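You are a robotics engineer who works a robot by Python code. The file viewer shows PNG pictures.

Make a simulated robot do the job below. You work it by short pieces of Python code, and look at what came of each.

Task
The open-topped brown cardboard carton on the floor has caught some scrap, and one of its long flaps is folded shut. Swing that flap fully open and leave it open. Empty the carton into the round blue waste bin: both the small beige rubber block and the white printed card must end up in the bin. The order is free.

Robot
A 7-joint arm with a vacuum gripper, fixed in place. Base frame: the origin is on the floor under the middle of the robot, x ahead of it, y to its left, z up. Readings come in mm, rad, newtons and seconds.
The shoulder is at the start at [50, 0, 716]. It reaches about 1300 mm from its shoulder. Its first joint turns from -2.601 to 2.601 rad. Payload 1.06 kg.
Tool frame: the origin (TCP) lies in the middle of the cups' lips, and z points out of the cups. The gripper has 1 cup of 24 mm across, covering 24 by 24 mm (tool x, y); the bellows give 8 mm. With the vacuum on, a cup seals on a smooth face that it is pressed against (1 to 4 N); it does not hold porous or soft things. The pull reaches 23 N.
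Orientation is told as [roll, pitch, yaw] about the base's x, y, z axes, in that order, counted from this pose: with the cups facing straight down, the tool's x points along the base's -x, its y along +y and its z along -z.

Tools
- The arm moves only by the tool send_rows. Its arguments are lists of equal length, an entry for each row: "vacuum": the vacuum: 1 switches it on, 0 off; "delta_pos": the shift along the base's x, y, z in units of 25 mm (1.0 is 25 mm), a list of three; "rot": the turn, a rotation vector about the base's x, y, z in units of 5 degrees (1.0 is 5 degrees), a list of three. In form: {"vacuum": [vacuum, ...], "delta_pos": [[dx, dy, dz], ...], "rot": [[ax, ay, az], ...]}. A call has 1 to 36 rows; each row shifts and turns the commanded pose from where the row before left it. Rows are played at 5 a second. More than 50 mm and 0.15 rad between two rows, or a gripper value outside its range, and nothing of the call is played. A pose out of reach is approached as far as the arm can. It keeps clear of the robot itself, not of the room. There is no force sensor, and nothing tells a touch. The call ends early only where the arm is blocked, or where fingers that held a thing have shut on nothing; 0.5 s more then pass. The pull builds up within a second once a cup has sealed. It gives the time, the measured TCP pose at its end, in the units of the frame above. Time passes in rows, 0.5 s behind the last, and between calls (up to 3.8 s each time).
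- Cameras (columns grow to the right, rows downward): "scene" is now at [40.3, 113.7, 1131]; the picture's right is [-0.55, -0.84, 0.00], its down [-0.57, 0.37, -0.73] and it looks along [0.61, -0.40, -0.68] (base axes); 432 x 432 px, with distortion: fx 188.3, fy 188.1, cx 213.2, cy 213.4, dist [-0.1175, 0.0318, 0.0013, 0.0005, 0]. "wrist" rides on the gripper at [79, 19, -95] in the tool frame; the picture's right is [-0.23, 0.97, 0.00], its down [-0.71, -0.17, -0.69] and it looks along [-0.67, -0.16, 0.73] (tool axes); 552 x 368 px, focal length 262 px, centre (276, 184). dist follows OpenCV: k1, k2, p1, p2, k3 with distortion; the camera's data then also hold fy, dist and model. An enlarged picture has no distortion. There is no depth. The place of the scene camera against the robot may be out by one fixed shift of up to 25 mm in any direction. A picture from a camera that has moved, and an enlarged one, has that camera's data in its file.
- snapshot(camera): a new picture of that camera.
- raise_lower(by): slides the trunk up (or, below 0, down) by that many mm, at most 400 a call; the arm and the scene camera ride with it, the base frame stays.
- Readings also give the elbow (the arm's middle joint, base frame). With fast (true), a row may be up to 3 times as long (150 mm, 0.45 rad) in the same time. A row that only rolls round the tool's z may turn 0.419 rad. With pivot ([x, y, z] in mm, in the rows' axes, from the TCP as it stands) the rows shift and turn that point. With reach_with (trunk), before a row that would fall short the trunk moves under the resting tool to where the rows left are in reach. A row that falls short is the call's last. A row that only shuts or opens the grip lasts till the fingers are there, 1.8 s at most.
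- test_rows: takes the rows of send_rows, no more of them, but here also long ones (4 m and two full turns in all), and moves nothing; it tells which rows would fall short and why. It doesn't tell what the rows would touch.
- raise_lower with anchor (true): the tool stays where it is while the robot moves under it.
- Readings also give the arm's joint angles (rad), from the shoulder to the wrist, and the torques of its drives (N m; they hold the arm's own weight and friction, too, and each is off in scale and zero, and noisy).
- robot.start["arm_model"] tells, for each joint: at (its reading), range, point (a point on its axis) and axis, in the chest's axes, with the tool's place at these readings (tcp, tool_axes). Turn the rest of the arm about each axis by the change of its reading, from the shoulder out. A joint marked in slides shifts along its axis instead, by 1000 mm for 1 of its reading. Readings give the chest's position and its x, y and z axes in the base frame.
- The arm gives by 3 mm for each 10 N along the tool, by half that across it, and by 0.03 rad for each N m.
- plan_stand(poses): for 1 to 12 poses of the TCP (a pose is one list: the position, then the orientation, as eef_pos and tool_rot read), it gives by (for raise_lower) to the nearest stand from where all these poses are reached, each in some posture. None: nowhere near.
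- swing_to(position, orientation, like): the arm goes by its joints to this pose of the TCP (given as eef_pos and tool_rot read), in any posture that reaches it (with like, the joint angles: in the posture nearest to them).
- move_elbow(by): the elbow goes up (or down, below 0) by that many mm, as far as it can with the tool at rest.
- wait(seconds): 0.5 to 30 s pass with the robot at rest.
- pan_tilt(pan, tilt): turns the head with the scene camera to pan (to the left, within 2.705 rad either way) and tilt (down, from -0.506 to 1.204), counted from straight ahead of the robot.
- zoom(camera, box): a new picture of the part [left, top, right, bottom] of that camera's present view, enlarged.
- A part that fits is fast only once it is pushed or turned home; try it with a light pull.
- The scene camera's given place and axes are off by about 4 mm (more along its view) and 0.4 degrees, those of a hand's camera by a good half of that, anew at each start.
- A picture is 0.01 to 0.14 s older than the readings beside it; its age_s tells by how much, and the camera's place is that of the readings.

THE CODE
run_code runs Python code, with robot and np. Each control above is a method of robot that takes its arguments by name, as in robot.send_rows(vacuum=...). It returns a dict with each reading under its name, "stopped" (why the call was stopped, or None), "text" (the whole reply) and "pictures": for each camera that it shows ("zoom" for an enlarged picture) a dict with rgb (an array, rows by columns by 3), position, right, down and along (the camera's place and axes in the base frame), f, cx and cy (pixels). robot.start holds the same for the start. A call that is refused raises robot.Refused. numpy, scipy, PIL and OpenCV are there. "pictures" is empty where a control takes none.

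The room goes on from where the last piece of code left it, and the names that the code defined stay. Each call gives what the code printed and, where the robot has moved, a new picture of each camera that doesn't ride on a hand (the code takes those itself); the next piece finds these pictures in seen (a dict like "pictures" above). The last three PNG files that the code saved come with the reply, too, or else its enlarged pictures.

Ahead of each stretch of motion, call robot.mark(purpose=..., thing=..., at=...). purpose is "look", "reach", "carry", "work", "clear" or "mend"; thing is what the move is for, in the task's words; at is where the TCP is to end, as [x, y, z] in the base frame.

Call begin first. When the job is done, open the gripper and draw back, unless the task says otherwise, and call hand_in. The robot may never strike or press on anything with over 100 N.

Request:
begin()

```text
The code runs in /workdir/runs/start0.
t: 0.0
eef_pos: [675.4, -396.2, 508.2]
tool_rot: [0.001, -0.001, 0.0]
joint angles: [0.565, 1.552, 0.084, 0.176, 0.0, -1.552, -0.565]
joint torques: [0.65, 21.68, 0.95, -0.27, -0.11, -0.07, -0.17]
elbow: [591.9, -345.5, 700.6]
trunk travel left (down, up): [-211.0, 499.0]
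chest position: [-0.1, 0.0, 714.9]
chest axes: [[1.0, 0.0004, 0.0], [-0.0004, 1.0, 0.0], [0.0, 0.0, 1.0]]
head pan, tilt: [-0.583, 0.747]
at 0 s; pictures: scene
```

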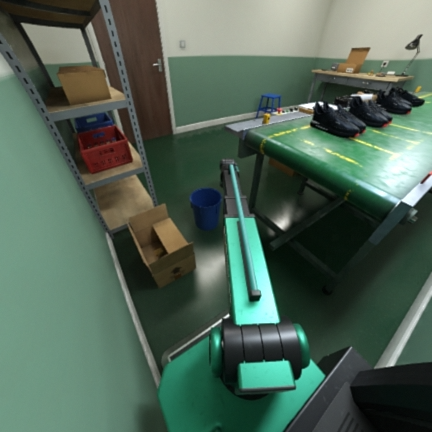

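```python
print(robot.start.keys())
print(robot.start['text'])
print(robot.start['arm_model'])
p=robot.start['pictures']['scene']
print({k:v for k,v in p.items() if k!='rgb'})
z=robot.zoom(camera='scene',box=[115,190,215,290])
print({k:v for k,v in z['pictures']['zoom'].items() if k!='rgb'}, z['pictures']['zoom']['rgb'].shape)
z2=robot.zoom(camera='scene',box=[170,170,250,250])
w=robot.snapshot(camera='wrist')
print({k:v for k,v in w['pictures']['wrist'].items() if k!='rgb'})
from PIL import Image
Image.fromarray(z['pictures']['zoom']['rgb']).save('a.png')
Image.fromarray(z2['pictures']['zoom']['rgb']).save('b.png')
Image.fromarray(w['pictures']['wrist']['rgb']).save('c.png')
```

```text
dict_keys(['stopped', 'text', 't', 'eef_pos', 'tool_rot', 'joint angles', 'joint torques', 'elbow', 'trunk travel left (down, up)', 'chest position', 'chest axes', 'head pan, tilt', 'pictures', 'arm_model'])
t: 0.0
eef_pos: [675.4, -396.2, 508.2]
tool_rot: [0.001, -0.001, 0.0]
joint angles: [0.565, 1.552, 0.084, 0.176, 0.0, -1.552, -0.565]
joint torques: [0.65, 21.68, 0.95, -0.27, -0.11, -0.07, -0.17]
elbow: [591.9, -345.5, 700.6]
trunk travel left (down, up): [-211.0, 499.0]
chest position: [-0.1, 0.0, 714.9]
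chest axes: [[1.0, 0.0004, 0.0], [-0.0004, 1.0, 0.0], [0.0, 0.0, 1.0]]
head pan, tilt: [-0.583, 0.747]
{'at': [0.56514, 1.5509, 0.08465, 0.17558, 0.0, -1.5509, -0.56549], 'range': [[-2.56563, 2.56563], [0.66323, 2.40855], [0.0, 0.31416], [0.0, 0.31416], [-2.86234, 2.86234], [-2.00713, 2.00713], [-3.00197, 3.00197]], 'point': [[50.0, 0.0, -129.9], [50.0, 0.0, 0.1], [425.4, -238.0, -8.8], [590.5, -342.7, -12.7], [590.5, -342.7, -12.7], [674.9, -396.3, -14.7], [674.9, -396.3, -79.7]], 'axis': [[0.0, 0.0, -1.0], [-0.5356, -0.8445, 0.0], [0.8443, -0.5355, -0.0199], [0.8443, -0.5355, -0.0199], [0.8443, -0.5355, -0.0199], [-0.5356, -0.8445, 0.0], [0.0, 0.0, -1.0]], 'slides': [False, False, True, True, False, False, False], 'tcp': [674.9, -396.3, -207.7], 'tool_axes': [[-1.0, -0.0004, 0.0], [-0.0004, 1.0, 0.0], [0.0, 0.0, -1.0]]}
{'position': array([  40.3,  113.7, 1131. ]), 'right': array([-0.5502, -0.8351,  0.    ]), 'down': array([-0.5676,  0.374 , -0.7335]), 'along': array([ 0.6125, -0.4035, -0.6797]), 'f': 188.3, 'cx': 213.2, 'cy': 213.4, 'fy': 188.1, 'dist': array([-0.1175,  0.0318,  0.0013,  0.0005,  0.    ]), 'model': 'radial', 'age_s': 0.047}
{'position': array([  40.3,  113.7, 1131. ]), 'right': array([-0.5502, -0.8351,  0.    ]), 'down': array([-0.5676,  0.374 , -0.7335]), 'along': array([ 0.6125, -0.4035, -0.6797]), 'f': 774.0, 'cx': 424.4, 'cy': 100.5, 'age_s': 0.047} (432, 432, 3)
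{'position': array([ 597.5, -377.4,  602. ]), 'right': array([ 2.353e-01,  9.719e-01, -4.000e-04]), 'down': array([ 0.7074, -0.1709,  0.6858]), 'along': array([ 0.6665, -0.1617, -0.7278]), 'f': 261.6, 'cx': 276.0, 'cy': 184.0, 'age_s': 0.049}
at 0 s; pictures: a.png, b.png, c.png
```

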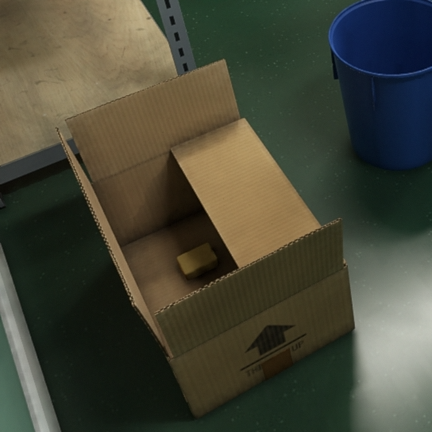

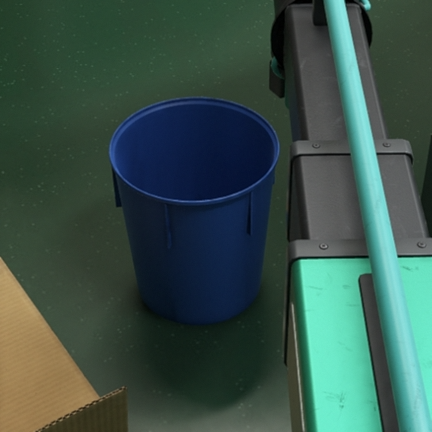

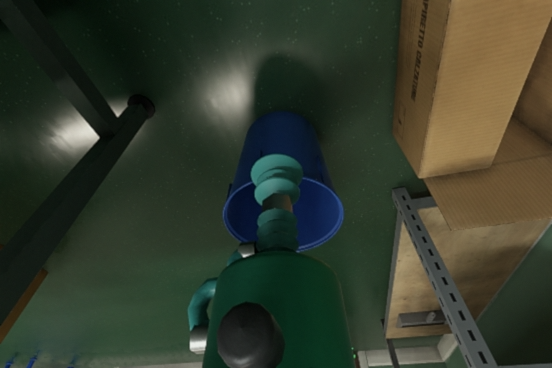

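```python
import cv2
from PIL import Image, ImageDraw
def ray(p,u,v):
    if 'dist' in p and p.get('dist') is not None:
        K=np.array([[p['f'],0,p['cx']],[0,p.get('fy',p['f']),p['cy']],[0,0,1]])
        x,y=cv2.undistortPoints(np.array([[[u,v]]],float),K,np.array(p['dist']))[0,0]
    else:
        x=(u-p['cx'])/p['f'];y=(v-p['cy'])/p['f']
    d=p['right']*x+p['down']*y+p['along']
    return np.array(p['position']),d/np.linalg.norm(d)
def onz(p,u,v,z):
    o,d=ray(p,u,v);return o+d*(z-o[2])/d[2]
def proj(p,P):
    q=np.array(P,float)-p['position']
    x=q@p['right']/(q@p['along']);y=q@p['down']/(q@p['along'])
    if p.get('dist') is not None:
        k1,k2,p1,p2,k3=p['dist'];r=x*x+y*y;s=1+k1*r+k2*r*r
        x,y=x*s+2*p1*x*y+p2*(r+2*x*x),y*s+p1*(r+2*y*y)+2*p2*x*y
    return np.array([p['cx']+p['f']*x,p['cy']+p.get('fy',p['f'])*y])
def tri(*obs):
    A=np.zeros((3,3));b=np.zeros(3);R=[]
    for p,u,v in obs:
        o,d=ray(p,u,v);M=np.eye(3)-np.outer(d,d);A+=M;b+=M@o;R.append((o,M))
    X=np.linalg.solve(A,b)
    return X.round(1),[round(float(np.linalg.norm(M@(X-o))),1) for o,M in R]
def save(p,name,s=2,gam=1.0,grid=0):
    im=p['rgb'].astype(float)/255
    im=(im**gam*255).astype(np.uint8)
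    I=Image.fromarray(im).resize((im.shape[1]*s,im.shape[0]*s),Image.BICUBIC)
    I.save(name);return I
def Z(cam,box):
    return robot.zoom(camera=cam,box=box)['pictures']['zoom']
S0=z['pictures']['zoom'];SB=z2['pictures']['zoom'];W0=w['pictures']['wrist']
S1=Z('scene',[122,200,202,290])
W1=Z('wrist',[360,0,552,240])
W2=Z('wrist',[200,100,360,260])
print(S1['rgb'].shape,W1['rgb'].shape,W2['rgb'].shape)
save(S1,'a.png',2,0.7);save(W1,'b.png',2,0.7);save(W2,'c.png',2,0.7)
```

```text
(432, 432, 3) (368, 552, 3) (368, 552, 3)
at 0 s; pictures: a.png, b.png, c.png
```

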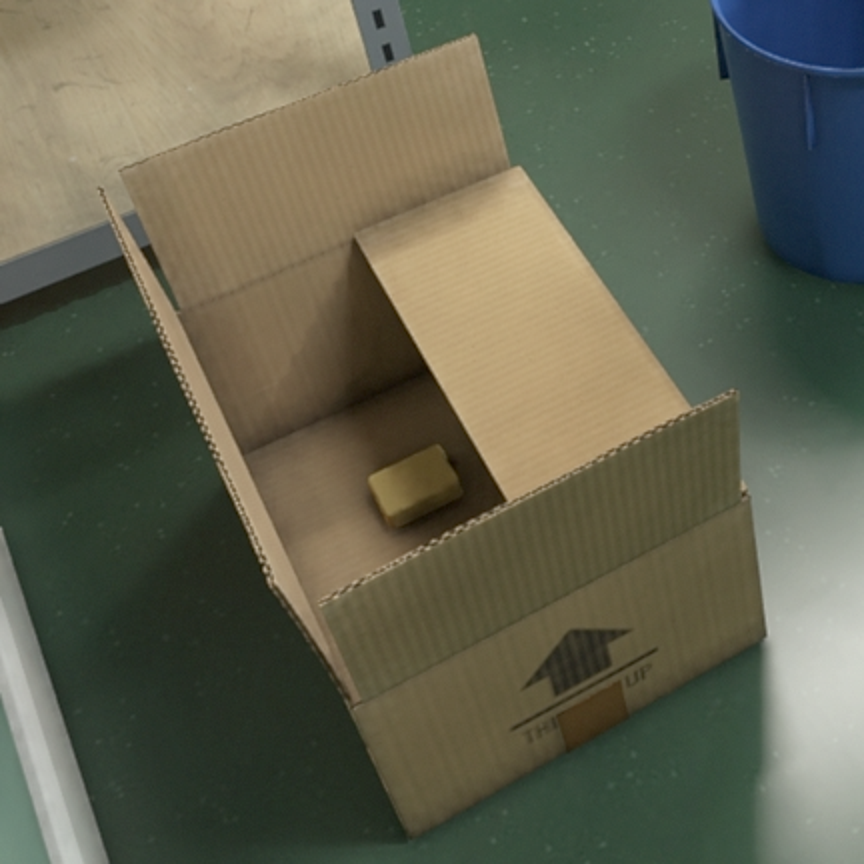

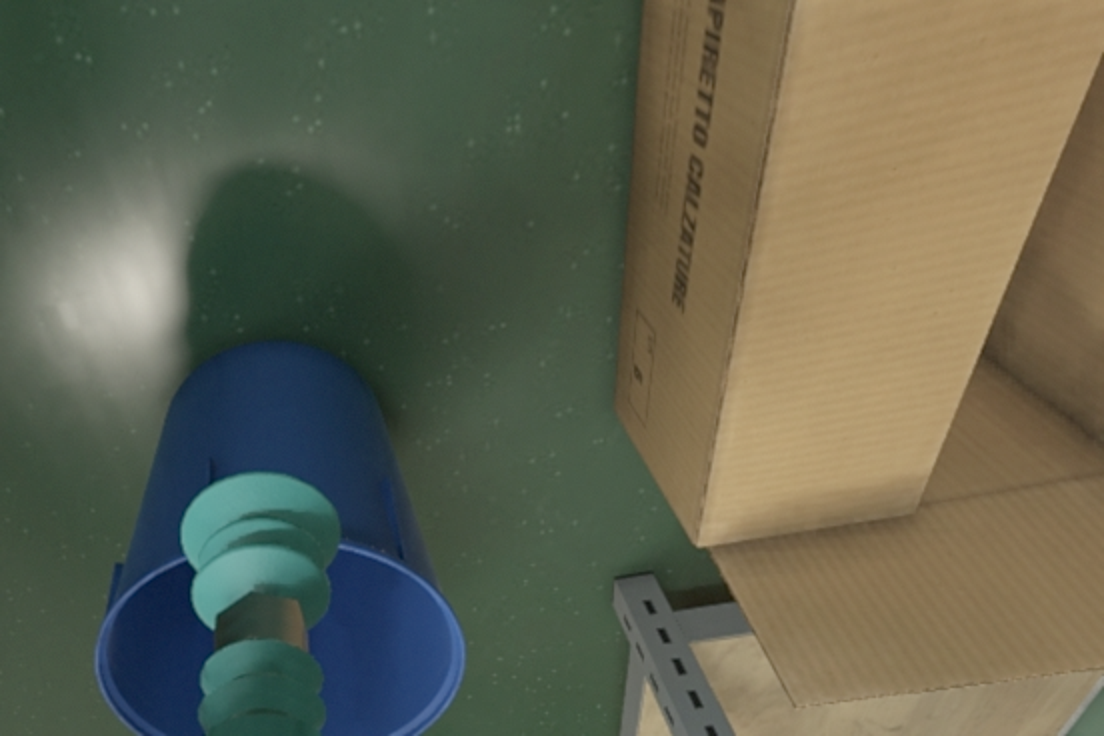

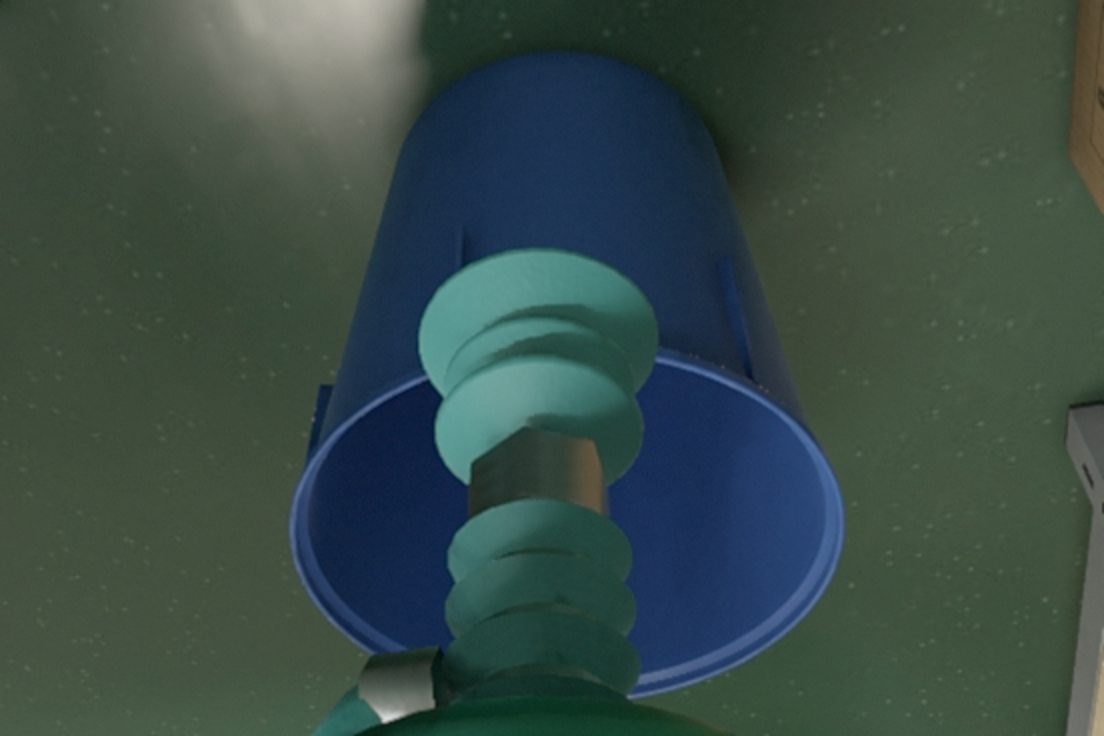

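```python
h=lambda p,u,v:(p,u/2-0.25,v/2-0.25)
print('hinge far',tri(h(S1,521,167),h(W1,699,546)))
print('flap edge far',tri(h(S1,355,234),h(W1,916,512)))
print('far short flap top r',tri(h(S1,474,33),h(W1,796,706)))
print('floor near right',onz(*h(S1,766,636),0),'near left',onz(*h(S1,411,838),0))
print('floor far right',onz(*h(W1,615,408),0))
for zz in (180,190,200,210,220):
    print(zz,[onz(*h(S1,u,v),zz).round(0)[:2] for u,v in [(748,493),(353,708),(521,167),(180,313),(355,234),(508,500)]])
for zz in (290,300,310,320,330,340):
    print(zz,[onz(*h(S1,u,v),zz).round(0)[:2] for u,v in [(737,390),(320,603),(474,33),(120,170),(101,187),(268,575)]])
print('block',[onz(*h(S1,u,v),25).round(0) for u,v in [(368,478),(440,444),(459,479),(387,515)]])
print('bin')
for zz in (250,270,290,310):
    a=np.array([onz(SB,u,v,zz) for u,v in [(109,150),(194,97),(279,148),(190,204),(130,116),(255,114),(130,185),(255,185)]])
    b=np.array([onz(*h(W2,u,v),zz) for u,v in [(290,530),(844,520),(660,349),(425,372),(637,697),(370,652),(780,635),(780,402),(330,433)]])
    for q in (a,b):
        A=np.c_[2*q[:,:2],np.ones(len(q))];s=np.linalg.lstsq(A,(q[:,:2]**2).sum(1),rcond=None)[0]
        print(zz,s[:2].round(),np.sqrt(s[2]+s[0]**2+s[1]**2).round())
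```

```text
hinge far (array([1040.7, -162.6,  175.9]), [2.1, 2.1])
flap edge far (array([1037.6,  -26.2,  180.5]), [2.2, 2.2])
far short flap top r (array([1056.1, -154.3,  306.6]), [1.6, 1.6])
floor near right [ 666.13487703 -161.68859838    0.        ] near left [665.2538238  110.30502741   0.        ]
floor far right [1039.60471321 -165.02112965    0.        ]
180 [array([ 665., -160.]), array([660., 111.]), array([1033., -161.]), array([1028.,  108.]), array([1035.,  -26.]), array([747., -26.])]
190 [array([ 658., -157.]), array([653., 111.]), array([1023., -158.]), array([1018.,  108.]), array([1024.,  -25.]), array([739., -24.])]
200 [array([ 652., -154.]), array([647., 111.]), array([1012., -155.]), array([1007.,  108.]), array([1014.,  -23.]), array([732., -23.])]
210 [array([ 645., -151.]), array([640., 111.]), array([1002., -152.]), array([997., 108.]), array([1003.,  -22.]), array([724., -21.])]
220 [array([ 638., -148.]), array([634., 111.]), array([ 992., -149.]), array([987., 108.]), array([993., -20.]), array([717., -20.])]
290 [array([ 663., -160.]), array([659., 104.]), array([1074., -159.]), array([1069.,  105.]), array([1059.,  121.]), array([692., 123.])]
300 [array([ 655., -156.]), array([651., 104.]), array([1062., -156.]), array([1057.,  105.]), array([1047.,  121.]), array([684., 123.])]
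310 [array([ 648., -153.]), array([644., 105.]), array([1049., -153.]), array([1045.,  106.]), array([1035.,  121.]), array([677., 122.])]
320 [array([ 640., -150.]), array([637., 105.]), array([1037., -149.]), array([1033.,  106.]), array([1023.,  121.]), array([669., 122.])]
330 [array([ 633., -147.]), array([629., 105.]), array([1025., -146.]), array([1020.,  106.]), array([1011.,  120.]), array([661., 122.])]
340 [array([ 626., -143.]), array([622., 105.]), array([1013., -143.]), array([1008.,  106.]), array([999., 120.]), array([653., 122.])]
block [array([940.,  34.,  25.]), array([940., -25.,  25.]), array([901., -25.,  25.]), array([900.,  34.,  25.])]
bin
250 [1019. -463.] 121.0
250 [1024. -465.] 127.0
270 [ 997. -450.] 119.0
270 [1000. -460.] 120.0
290 [ 975. -437.] 116.0
290 [ 976. -455.] 113.0
310 [ 953. -424.] 113.0
310 [ 952. -450.] 105.0
at 0 s; pictures: none, as the robot has not moved
```

```python
from scipy.spatial.transform import Rotation as Rot
tcp=np.array(robot.start['eef_pos'])
for u,v in [(222,270),(335,275),(205,360),(352,360),(188,320),(192,350),(245,245),(250,170),(303,170),(258,225),(298,225),(218,335),(283,335),(250,303)]:
    o,d=ray(W0,u,v)
    t=-((o-tcp)[:2]@d[:2])/(d[:2]@d[:2]);P=o+t*d-tcp
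    print((u,v),P.round(),np.hypot(*P[:2]).round())
save(W0,'a.png',2,0.6)
A=Z('scene',[190,145,280,235]);save(A,'b.png',2,0.6)
A=robot.snapshot(camera='scene')['pictures']['scene'];save(A,'c.png',2,0.7)
```

```text
(222, 270) [ -8. -16.  52.] 18.0
(335, 275) [ 0. 19. 54.] 19.0
(205, 360) [ -8. -16.  77.] 18.0
(352, 360) [-0. 19. 77.] 19.0
(188, 320) [-13. -21.  68.] 24.0
(192, 350) [-11. -19.  75.] 22.0
(245, 245) [ -4. -10.  42.] 11.0
(250, 170) [ -5. -11.   1.] 12.0
(303, 170) [ 1. 12.  1.] 13.0
(258, 225) [-2. -7. 32.] 7.0
(298, 225) [ 1.  8. 32.] 8.0
(218, 335) [ -7. -14.  71.] 16.0
(283, 335) [ 0.  2. 70.] 2.0
(250, 303) [-3. -7. 61.] 8.0
at 0 s; pictures: a.png, b.png, c.png
```

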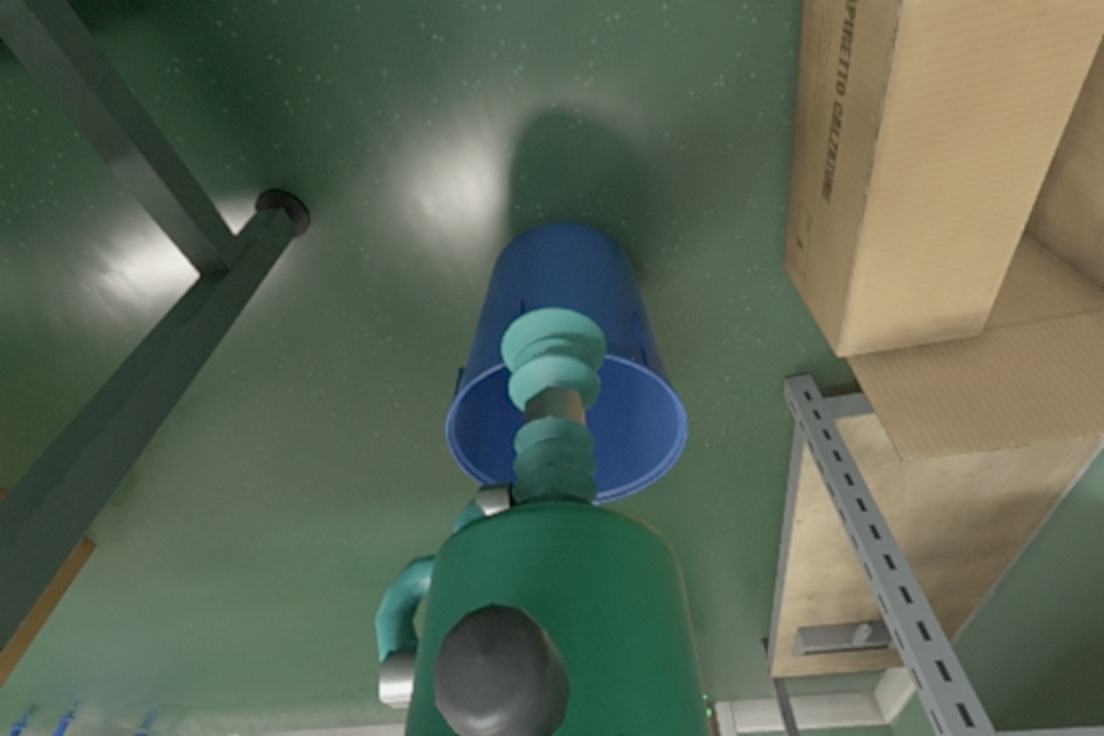

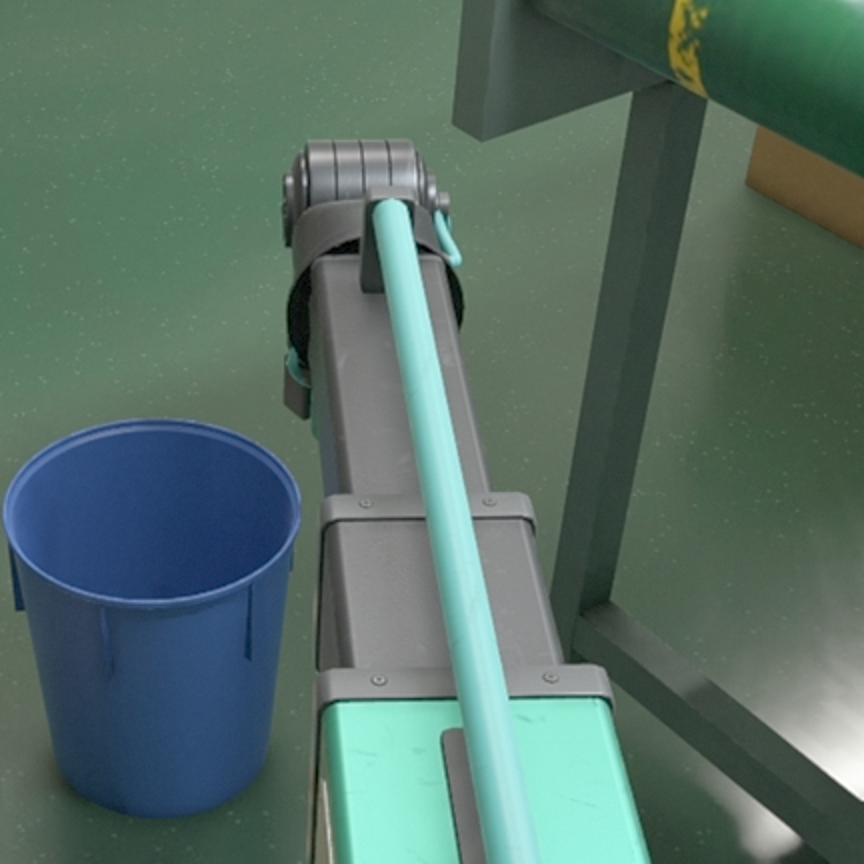

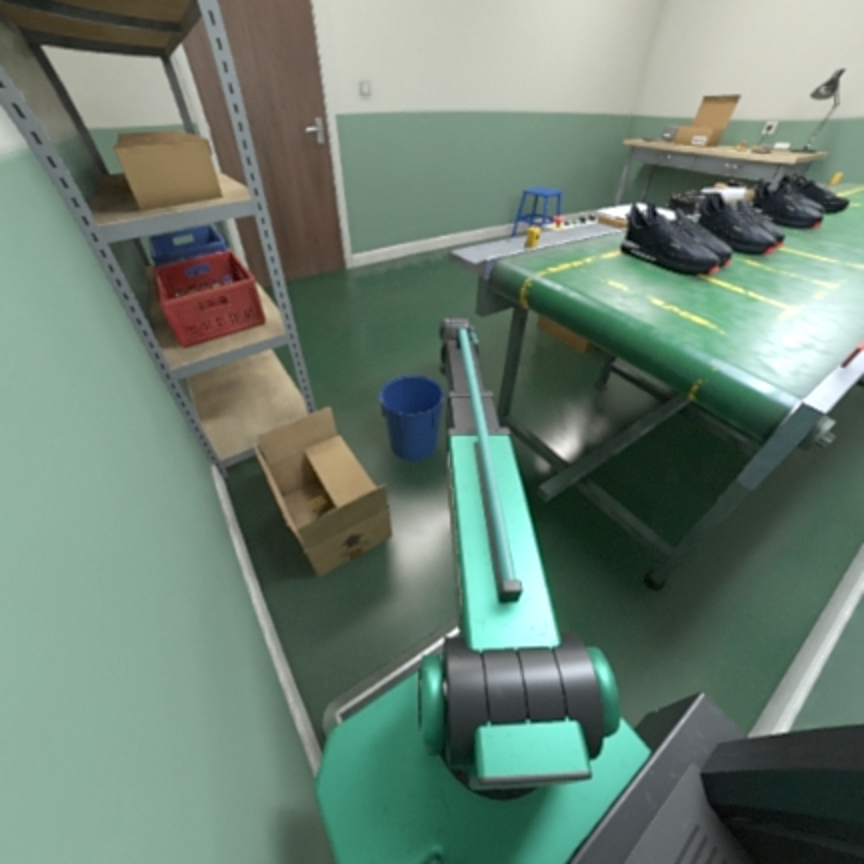

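```python
from scipy.interpolate import BSpline
cur={'p':np.array(robot.start['eef_pos'],float),'R':Rot.identity()}
def curve(pts,n=400):
    pts=np.array(pts,float);k=min(2,len(pts)-1)
    kn=np.r_[[0]*k,np.linspace(0,1,len(pts)-k+1),[1]*k]
    return BSpline(kn,pts,k)(np.linspace(0,1,n))
def ease(n):
    v=np.minimum(1,np.minimum(np.arange(n)+0.7,np.arange(n)[::-1]+0.5)/2.5)
    return np.r_[0,np.cumsum(v)/v.sum()]
def path(ctrl,R1=None,step=38,p0=None,R0=None,rstep=7,rw=(0,1)):
    p0=cur['p'] if p0 is None else np.array(p0,float);R0=cur['R'] if R0 is None else R0
    R1=R0 if R1 is None else R1
    C=curve([p0]+list(ctrl));s=np.r_[0,np.cumsum(np.linalg.norm(np.diff(C,axis=0),axis=1))]
    rv=(R1*R0.inv()).as_rotvec()
    n=2
    while True:
        e=ease(n);er=np.clip((e-rw[0])/(rw[1]-rw[0]),0,1)
        if np.diff(e).max()*s[-1]<=step and np.diff(er).max()*np.degrees(np.linalg.norm(rv))<=rstep:break
        n+=1
    P=np.array([np.interp(e*s[-1],s,C[:,i]) for i in range(3)]).T
    return P,[Rot.from_rotvec(rv*t)*R0 for t in er]
def rows(P,Rs,vac):
    n=len(P)-1
    return dict(vacuum=[vac]*n if np.isscalar(vac) else list(vac),delta_pos=(np.diff(P,axis=0)/25).tolist(),
      rot=[(np.degrees((Rs[i+1]*Rs[i].inv()).as_rotvec())/5).tolist() for i in range(n)])
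def go(P,Rs,vac,**k):
    global last
    r=robot.send_rows(**rows(P,Rs,vac),**k);last=r
    cur['p']=np.array(P[-1]);cur['R']=Rs[-1]
    print(r['text']);print('aim',cur['p'].round(1),cur['R'].as_euler('xyz').round(3),'stopped',r['stopped'])
    return r
def arc(p0,R0,hinge,deg,rstep=6,axis=(1,0,0)):
    n=2
    while np.diff(ease(n)).max()*abs(deg)>rstep:n+=1
    ax=np.array(axis,float);ax/=np.linalg.norm(ax)
    Q=[Rot.from_rotvec(ax*np.radians(deg)*t) for t in ease(n)]
    return np.array([hinge+q.apply(p0-hinge) for q in Q]),[q*R0 for q in Q]
def snap(c):return robot.snapshot(camera=c)['pictures'][c]
g=np.array([795,-58,175.]);H=np.array([795,-162,177.])
P,Rs=arc(g,Rot.identity(),H,150,rstep=8)
t=robot.test_rows(**rows(np.vstack([cur['p'],P]),[Rot.identity()]+Rs,0));print(t['text'])
print('conveyor foot',onz(W0,141,106,0),'shelf foot',onz(W0,400,190,0))
```

```text
would fall short: row 13, 14, 15, 16, 17, 18, 19, 20, 21, 22 (row 13: the arm would meet the robot's body; short by 15.0 mm and 0.14 rad; no clear posture reaches the last pose from here; with reach_with the robot looks for a place from which the rows are in reach)
conveyor foot [ 813.31781356 -772.86494702    0.        ] shelf foot [1268.80457762 -128.01050126    0.        ]
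at 0 s; pictures: scene
```

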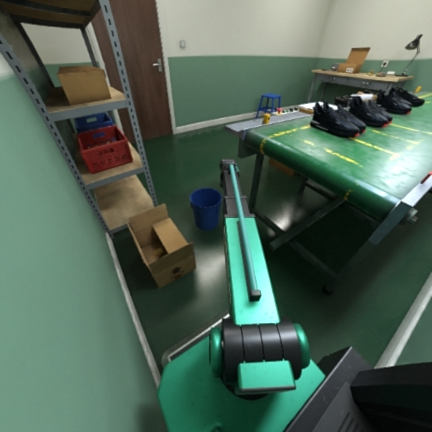

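```python
def ik(p,R,zs=715):
    zt=R.apply([0,0,-1]);Wr=np.array(p)-193*zt;d=Wr-np.array([50,0,zs]);L=np.linalg.norm(d);a=d/L
    return dict(W=Wr.round(),az=round(np.degrees(np.arctan2(d[1],d[0]))),pitch=round(np.degrees(np.arcsin(-a[2]))),L=round(L),bend=round(np.degrees(np.arccos(a@zt))))
for yaw in (-50,-76,-100):
    R0=Rot.from_euler('z',yaw,degrees=True)
    P,Rs=arc(g,R0,H,150,rstep=8)
    t=robot.test_rows(**rows(np.vstack([cur['p'],P]),[Rot.identity()]+Rs,0));print(yaw,t['text'])
for i,(p_,r_) in enumerate(zip(P,Rs)):print(i+1,round(np.degrees((r_*Rs[0].inv()).magnitude())),ik(p_,r_),ik(p_,r_,505)['bend'])
```

```text
-50 would fall short: row 15, 16, 17, 18, 19, 20, 21, 22 (row 15: joint 6 at its end (1 is at the shoulder); short by 15.0 mm and 0.14 rad; no clear posture reaches the last pose from here; with reach_with the robot looks for a place from which the rows are in reach)
-76 would fall short: row 15, 16, 17, 18, 19, 20, 21, 22 (row 15: joint 6 at its end (1 is at the shoulder); short by 15.0 mm and 0.14 rad; no clear posture reaches the last pose from here; with reach_with the robot looks for a place from which the rows are in reach)
-100 would fall short: row 15, 16, 17, 18, 19, 20, 21, 22 (row 15: joint 6 at its end (1 is at the shoulder); short by 15.0 mm and 0.14 rad; no clear posture reaches the last pose from here; with reach_with the robot looks for a place from which the rows are in reach)
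1 0 {'W': array([795., -58., 368.]), 'az': -4, 'pitch': 25, 'L': 824, 'bend': 65} 80
2 2 {'W': array([795., -66., 372.]), 'az': -5, 'pitch': 25, 'L': 823, 'bend': 66} 80
3 8 {'W': array([795., -84., 380.]), 'az': -6, 'pitch': 24, 'L': 821, 'bend': 67} 81
4 16 {'W': array([ 795., -113.,  389.]), 'az': -9, 'pitch': 23, 'L': 821, 'bend': 70} 84
5 24 {'W': array([ 795., -143.,  394.]), 'az': -11, 'pitch': 23, 'L': 824, 'bend': 73} 87
6 32 {'W': array([ 795., -174.,  394.]), 'az': -13, 'pitch': 23, 'L': 830, 'bend': 77} 90
7 40 {'W': array([ 795., -204.,  390.]), 'az': -15, 'pitch': 23, 'L': 838, 'bend': 82} 93
8 48 {'W': array([ 795., -233.,  383.]), 'az': -17, 'pitch': 23, 'L': 848, 'bend': 87} 97
9 56 {'W': array([ 795., -261.,  371.]), 'az': -19, 'pitch': 24, 'L': 861, 'bend': 91} 100
10 64 {'W': array([ 795., -287.,  355.]), 'az': -21, 'pitch': 24, 'L': 876, 'bend': 96} 104
11 72 {'W': array([ 795., -311.,  336.]), 'az': -23, 'pitch': 25, 'L': 892, 'bend': 101} 107
12 80 {'W': array([ 795., -331.,  314.]), 'az': -24, 'pitch': 26, 'L': 909, 'bend': 106} 110
13 88 {'W': array([ 795., -349.,  289.]), 'az': -25, 'pitch': 27, 'L': 926, 'bend': 111} 114
14 96 {'W': array([ 795., -362.,  262.]), 'az': -26, 'pitch': 29, 'L': 944, 'bend': 115} 116
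15 104 {'W': array([ 795., -372.,  233.]), 'az': -27, 'pitch': 30, 'L': 962, 'bend': 120} 119
16 112 {'W': array([ 795., -378.,  203.]), 'az': -27, 'pitch': 31, 'L': 980, 'bend': 123} 121
17 120 {'W': array([ 795., -379.,  173.]), 'az': -27, 'pitch': 33, 'L': 996, 'bend': 127} 123
18 128 {'W': array([ 795., -377.,  143.]), 'az': -27, 'pitch': 34, 'L': 1012, 'bend': 130} 125
19 136 {'W': array([ 795., -370.,  113.]), 'az': -26, 'pitch': 36, 'L': 1027, 'bend': 132} 126
20 144 {'W': array([ 795., -359.,   85.]), 'az': -26, 'pitch': 37, 'L': 1040, 'bend': 134} 126
21 148 {'W': array([ 795., -351.,   69.]), 'az': -25, 'pitch': 38, 'L': 1047, 'bend': 135} 127
22 150 {'W': array([ 795., -348.,   64.]), 'az': -25, 'pitch': 38, 'L': 1049, 'bend': 135} 127
at 0 s; pictures: scene
```

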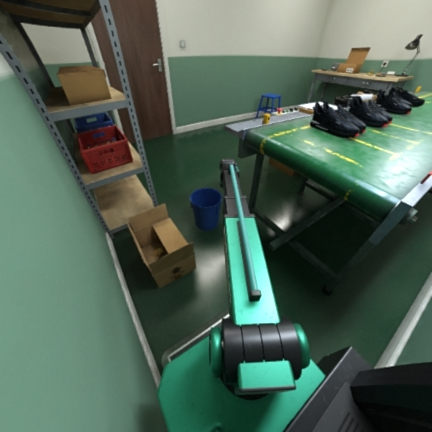

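```python
Rf=Rot.from_euler('z',-76.4,degrees=True)
robot.mark(purpose='reach',thing='shut long flap of the carton',at=[810,-58,174])
P,Rs=path([[810,-58,400],[810,-58,205]],Rf,step=42,rw=(0,0.8))
t=robot.test_rows(**rows(P,Rs,0));print(len(P),t['text'])
if 'would fall short: row' not in t['text']:
    go(P,Rs,0)
    W3=snap('wrist');save(W3,'a.png',2,0.7)
    S3=Z('scene',[112,170,232,290]);save(S3,'b.png',2,0.7)
```

```text
17 every row is in reach
t: 3.6
eef_pos: [809.8, -59.4, 204.9]
tool_rot: [-0.004, -0.001, -1.329]
joint angles: [0.075, 1.176, 0.133, 0.213, -0.003, -1.178, 1.253]
joint torques: [0.91, 22.91, -12.79, -10.63, -0.08, -0.02, -0.2]
elbow: [719.0, -51.0, 435.6]
joints allow a turn about the tool's z of: [1.745, -4.189]
trunk travel left (down, up): [-211.0, 499.0]
chest position: [-0.1, 0.0, 714.9]
chest axes: [[1.0, 0.0, 0.0], [0.0, 1.0, 0.0], [0.0, 0.0, 1.0]]
head pan, tilt: [-0.583, 0.747]
aim [810. -58. 205.] [ 0.     0.    -1.333] stopped None
at 4 s; pictures: scene, a.png, b.png
```

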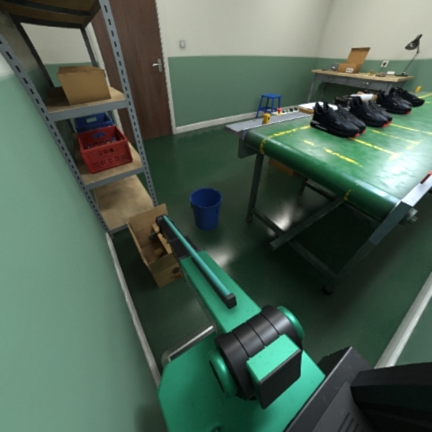

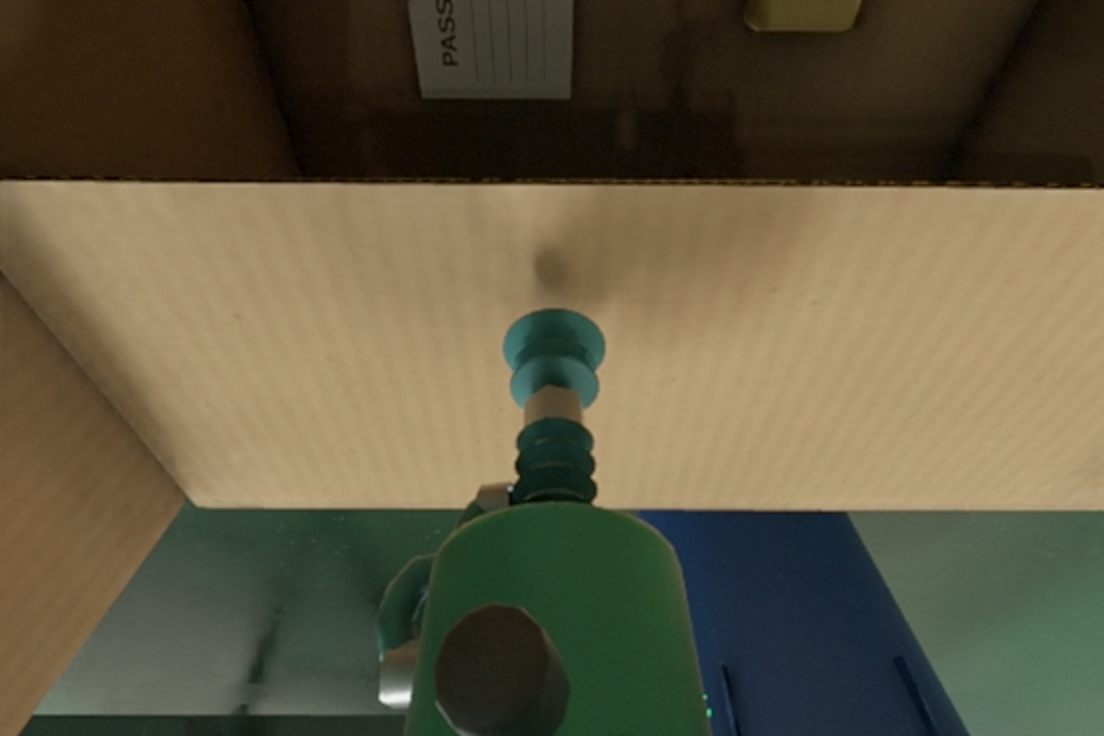

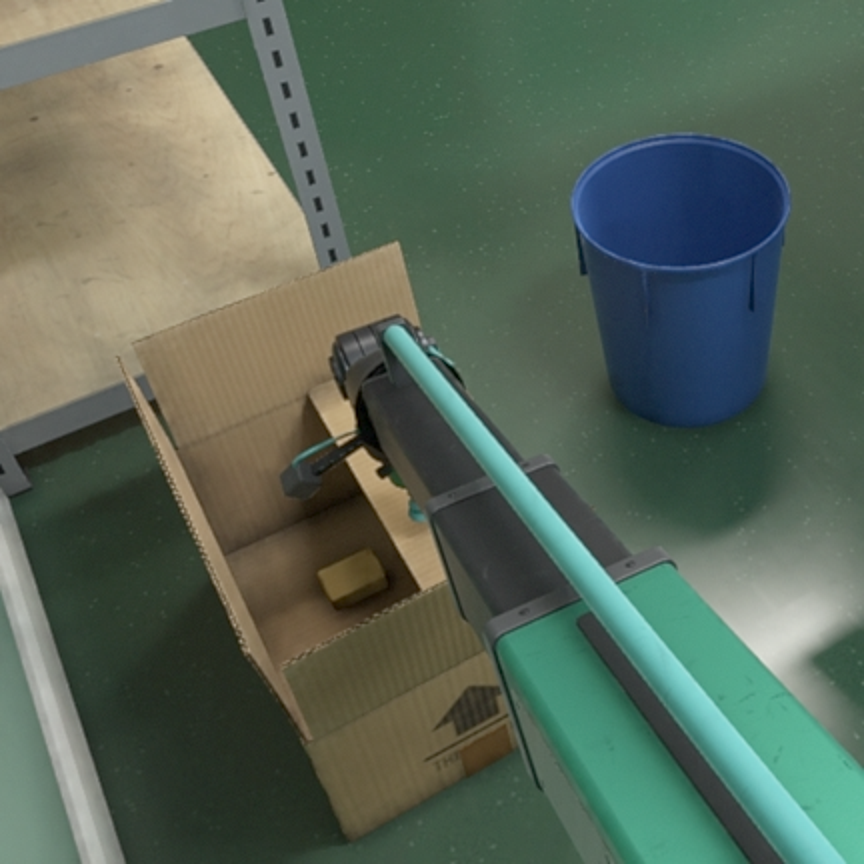

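```python
for zz in (173,176,179,182,185):
    print(zz,'edge',onz(*h(W3,552,182),zz).round(1),onz(*h(W1,1020,250),zz).round(1),onz(*h(S1,440,385),zz).round(1),'hinge',onz(*h(W3,400,509),zz).round(1),onz(*h(W3,1000,511),zz).round(1),onz(*h(W1,750,250),zz).round(1))
print('card',[onz(*h(W3,u,v),5).round(1) for u,v in [(422,98),(570,99),(408,0),(574,0)]])
print('block',tri(h(W3,853,30),h(S1,444,445)),tri(h(W3,755,31),h(S1,461,480)))
print('floor/wall',onz(*h(W3,275,90),4),onz(*h(W3,990,90),4))
print(proj(S3,last['eef_pos'])*2)
W4=Z('wrist',[180,0,450,120]);save(W4,'a.png',2,0.5)
```

```text
173 edge [809.7 -32.5 173. ] [861. -21. 173.] [867.9 -25.8 173. ] hinge [ 742.9 -182.3  173. ] [1009.3 -181.4  173. ] [ 826.9 -161.7  173. ]
176 edge [809.7 -31.1 176. ] [859.1 -23.5 176. ] [865.3 -25.4 176. ] hinge [ 744.5 -177.4  176. ] [1004.5 -176.5  176. ] [ 825.3 -163.2  176. ]
179 edge [809.7 -29.8 179. ] [857.3 -26.  179. ] [862.7 -24.9 179. ] hinge [ 746.1 -172.5  179. ] [ 999.8 -171.7  179. ] [ 823.7 -164.7  179. ]
182 edge [809.7 -28.5 182. ] [855.5 -28.5 182. ] [860.1 -24.5 182. ] hinge [ 747.7 -167.7  182. ] [ 995.  -166.8  182. ] [ 822.1 -166.2  182. ]
185 edge [809.7 -27.2 185. ] [853.6 -31.  185. ] [857.5 -24.1 185. ] hinge [ 749.3 -162.8  185. ] [ 990.3 -162.   185. ] [ 820.5 -167.7  185. ]
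card [array([741.7, -61.8,   5. ]), array([818.6, -61.8,   5. ]), array([742.2, -19.8,   5. ]), array([819.2, -19.3,   5. ])]
block (array([952.6, -29.9,   6.3]), [0.2, 0.2]) (array([900.3, -26.8,  23.5]), [0.9, 0.9])
floor/wall [666.10313486 -58.75728161   4.        ] [1034.81766315  -56.47697413    4.        ]
[423.84476149 507.00406382]
at 4 s; pictures: a.png
```

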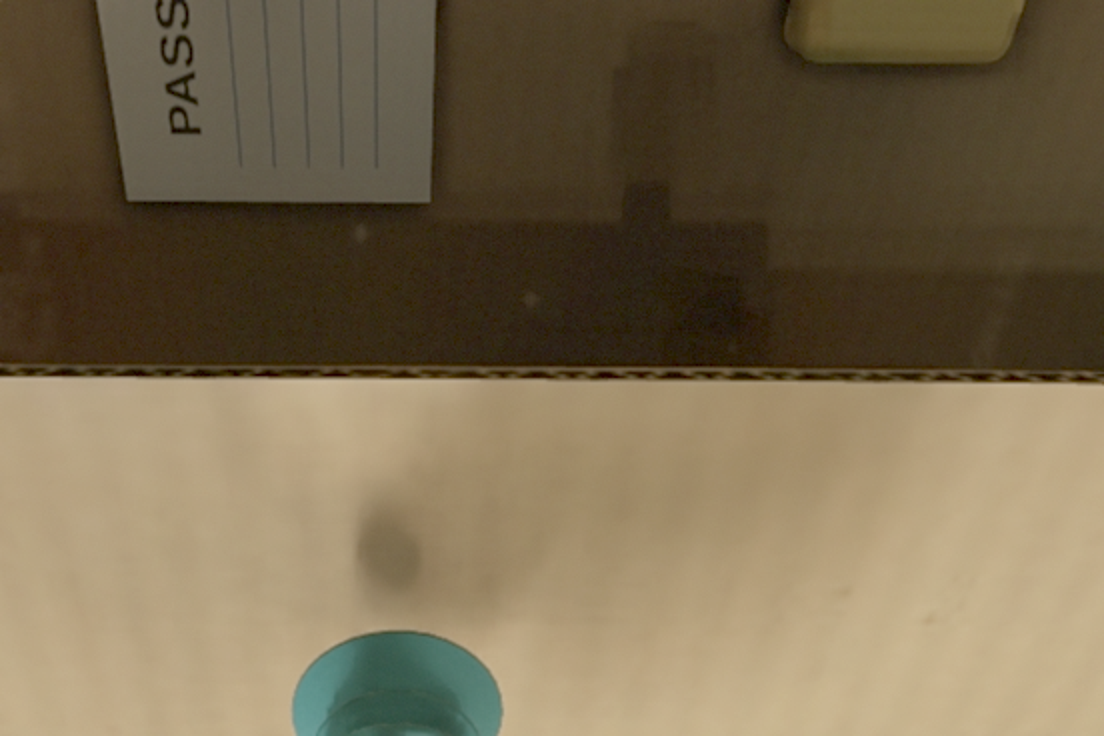

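```python
P,Rs=path([[810,-58,178]],step=10)
n=len(P)-1
P=np.vstack([P]+[P[-1]]*3);Rs=Rs+[Rs[-1]]*3
go(P,Rs,[0]*(n-2)+[1]*5)
W5=snap('wrist');save(W5,'a.png',2,0.7)
S5=Z('scene',[140,205,200,265]);save(S5,'b.png',2,0.7)
```

```text
t: 5.3
eef_pos: [809.6, -58.8, 180.2]
tool_rot: [-0.003, -0.001, -1.338]
joint angles: [0.077, 1.147, 0.138, 0.218, -0.002, -1.148, 1.262]
joint torques: [0.81, 1.77, -0.52, 1.48, -0.14, -0.09, -0.18]
elbow: [718.5, -51.6, 412.3]
joints allow a turn about the tool's z of: [1.745, -4.189]
trunk travel left (down, up): [-211.0, 499.0]
chest position: [-0.4, 0.1, 714.9]
chest axes: [[1.0, 0.0, 0.0005], [0.0, 1.0, -0.0001], [-0.0005, 0.0001, 1.0]]
head pan, tilt: [-0.583, 0.747]
aim [810. -58. 178.] [ 0.     0.    -1.333] stopped None
at 5 s; pictures: scene, a.png, b.png
```

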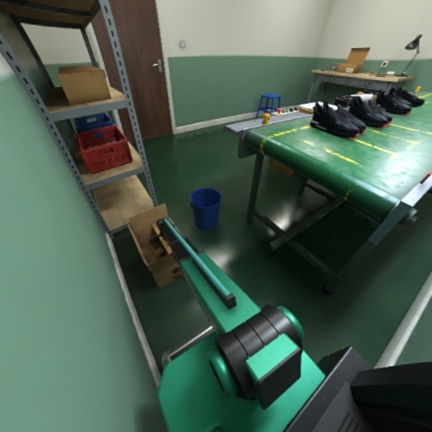

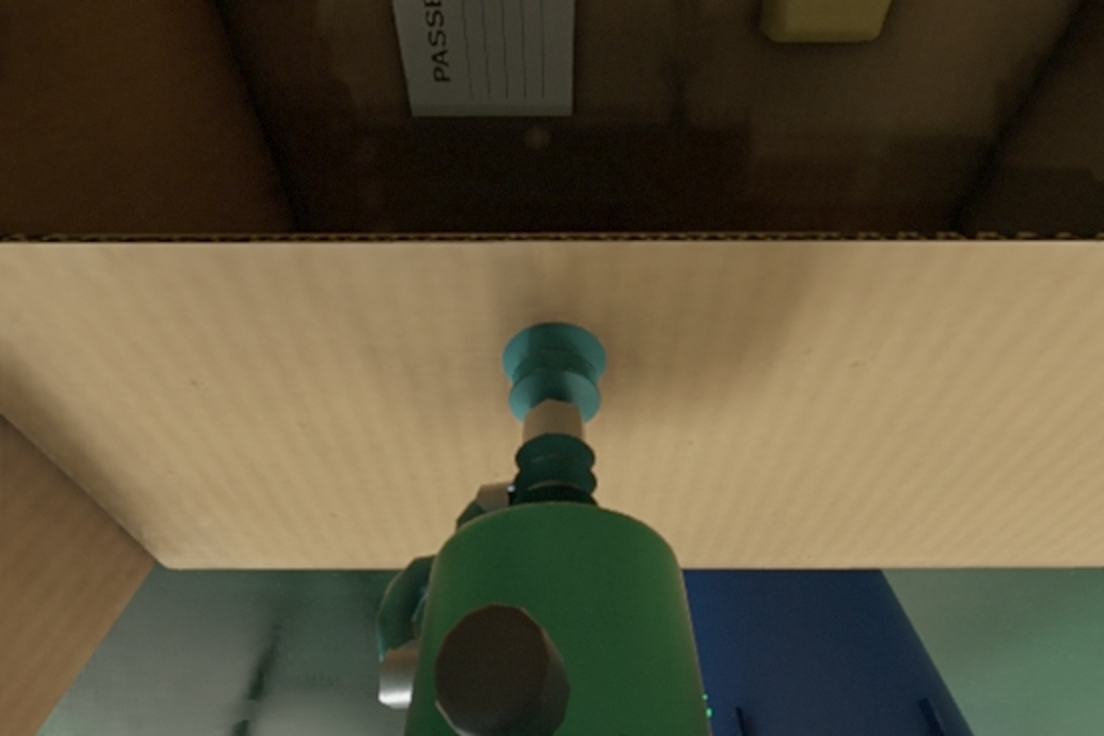

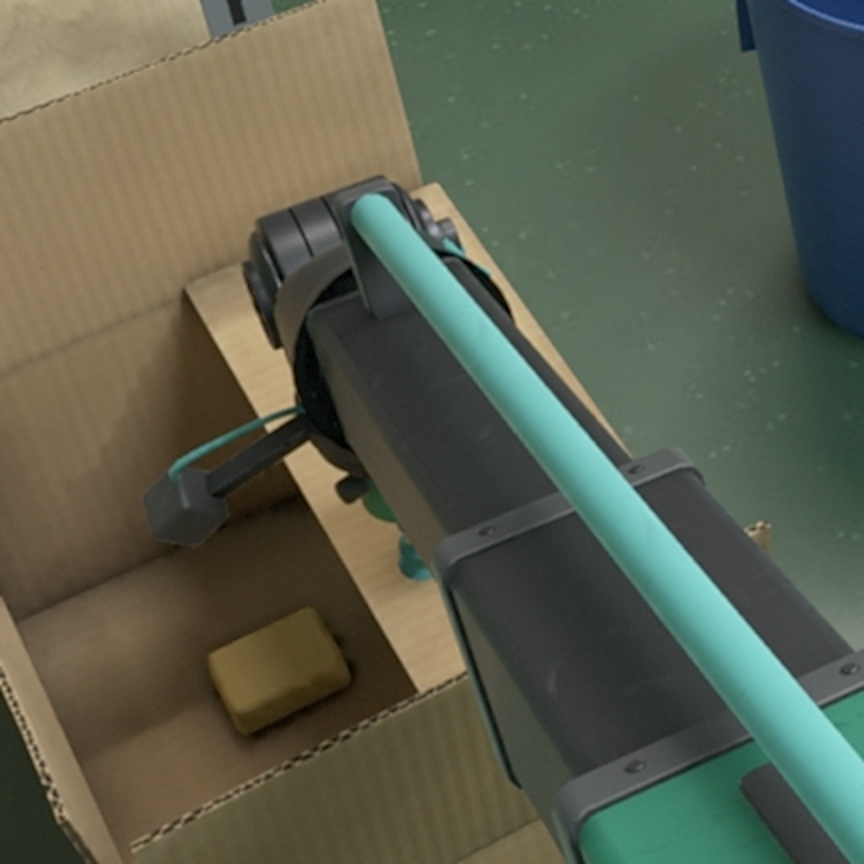

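```python
for zz in (182,185):print(zz,onz(*h(W5,552,240),zz).round(1),onz(*h(W5,800,568),zz).round(1))
H=np.array([810,-162.5,181.5])
P,Rs=arc(np.array([810,-58,181.]),Rf,H,35,rstep=6);P[0]=cur['p']
Pe,_=arc(np.array([810,-58,181.]),Rf,H,95)
robot.mark(purpose='work',thing='shut long flap of the carton',at=Pe[-1].round().tolist())
go(P,Rs,1)
W6=snap('wrist');save(W6,'a.png',2,0.7)
S6=Z('scene',[122,200,202,290]);save(S6,'b.png',2,0.7)
```

```text
182 [809.2 -28.5 182. ] [ 902.3 -167.1  182. ]
185 [809.3 -26.8 185. ] [ 899.3 -160.9  185. ]
t: 7.6
eef_pos: [809.6, -76.5, 240.8]
tool_rot: [0.162, 0.588, -1.281]
joint angles: [0.241, 1.187, 0.143, 0.222, 0.597, -1.389, 0.916]
joint torques: [-8.72, 9.06, -8.06, -6.46, 0.18, -0.07, -0.05]
elbow: [719.7, -164.2, 433.7]
joints allow a turn about the tool's z of: [2.094, -3.84]
trunk travel left (down, up): [-211.0, 499.0]
chest position: [-0.1, 0.0, 714.9]
chest axes: [[1.0, 0.0001, 0.0001], [-0.0001, 1.0, 0.0], [-0.0001, 0.0, 1.0]]
head pan, tilt: [-0.583, 0.747]
aim [810.  -76.6 241. ] [ 0.163  0.591 -1.284] stopped None
at 8 s; pictures: scene, a.png, b.png
```

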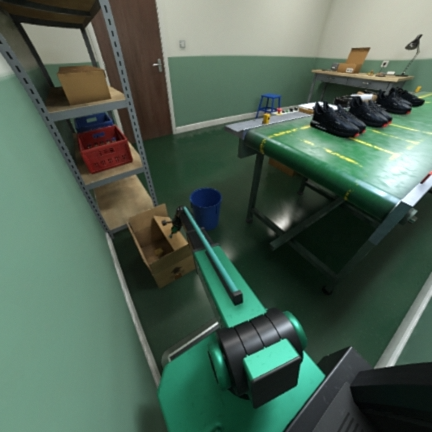

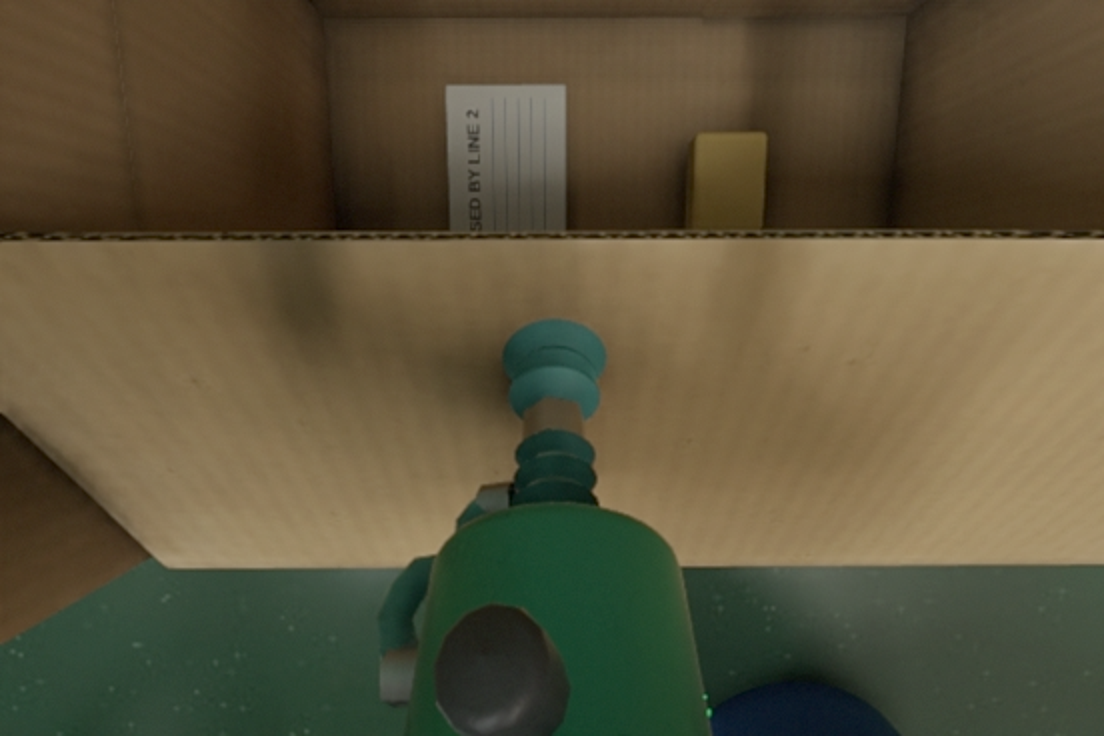

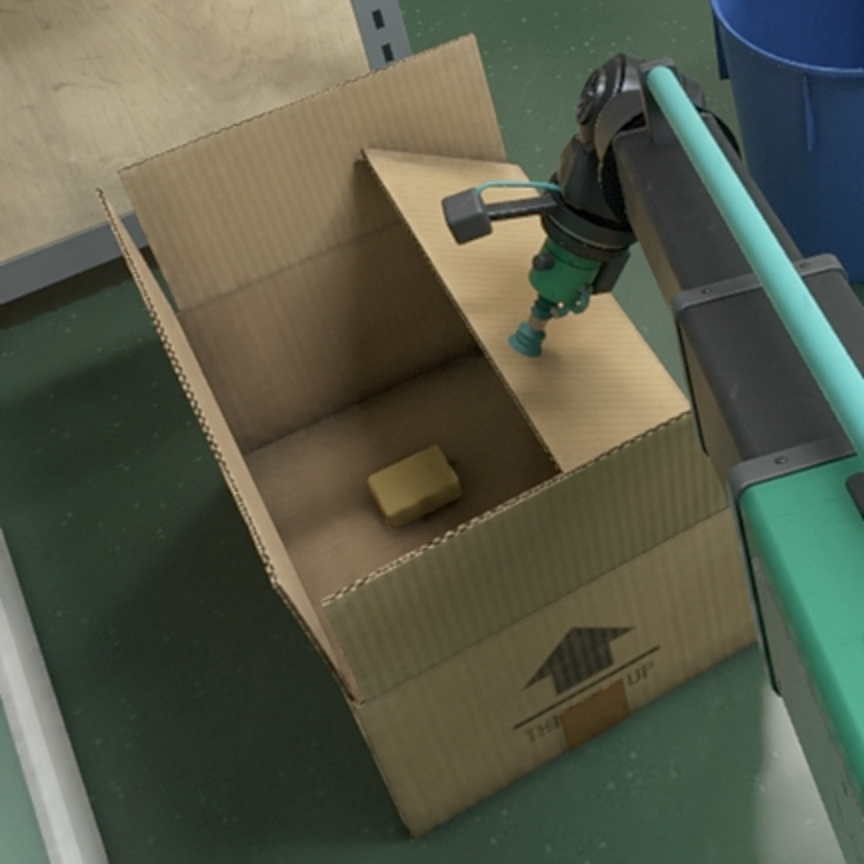

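```python
print('card',[onz(*h(W6,u,v),5).round(1) for u,v in [(446,85),(565,84),(448,228),(566,228)]])
print('block',[onz(*h(W6,u,v),28).round(1) for u,v in [(696,132),(767,132),(693,225),(764,225)]])
P,Rs=arc(cur['p'],cur['R'],H,59,rstep=6.5)
t=robot.test_rows(**rows(P,Rs,1));print(t['text'])
if 'every row' in t['text']:
    go(P,Rs,1)
    W7=snap('wrist');save(W7,'a.png',2,0.7)
    S7=Z('scene',[122,190,222,290]);save(S7,'b.png',2,0.7)
```

```text
card [array([741.7,  66.7,   5. ]), array([818.2,  67.6,   5. ]), array([740.7, -22.8,   5. ]), array([819.6, -22.5,   5. ])]
block [array([897.8,  32.1,  28. ]), array([941. ,  32.2,  28. ]), array([898.4, -23. ,  28. ]), array([942.7, -22.8,  28. ])]
every row is in reach
t: 10.3
eef_pos: [810.0, -171.6, 286.9]
tool_rot: [1.869, 1.322, 0.292]
joint angles: [0.447, 1.087, 0.199, 0.272, 1.419, -2.0, 0.833]
joint torques: [-15.48, 18.06, -22.8, -21.05, -0.26, 0.03, -0.29]
elbow: [730.9, -323.8, 319.8]
joints allow a turn about the tool's z of: [2.094, -0.524]
trunk travel left (down, up): [-211.0, 499.0]
chest position: [-0.3, 0.0, 714.9]
chest axes: [[1.0, -0.0001, 0.0004], [0.0001, 1.0, 0.0], [-0.0004, 0.0, 1.0]]
head pan, tilt: [-0.583, 0.747]
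aim [ 810.  -169.3  285.8] [1.86  1.324 0.281] stopped None
at 10 s; pictures: scene, a.png, b.png
```

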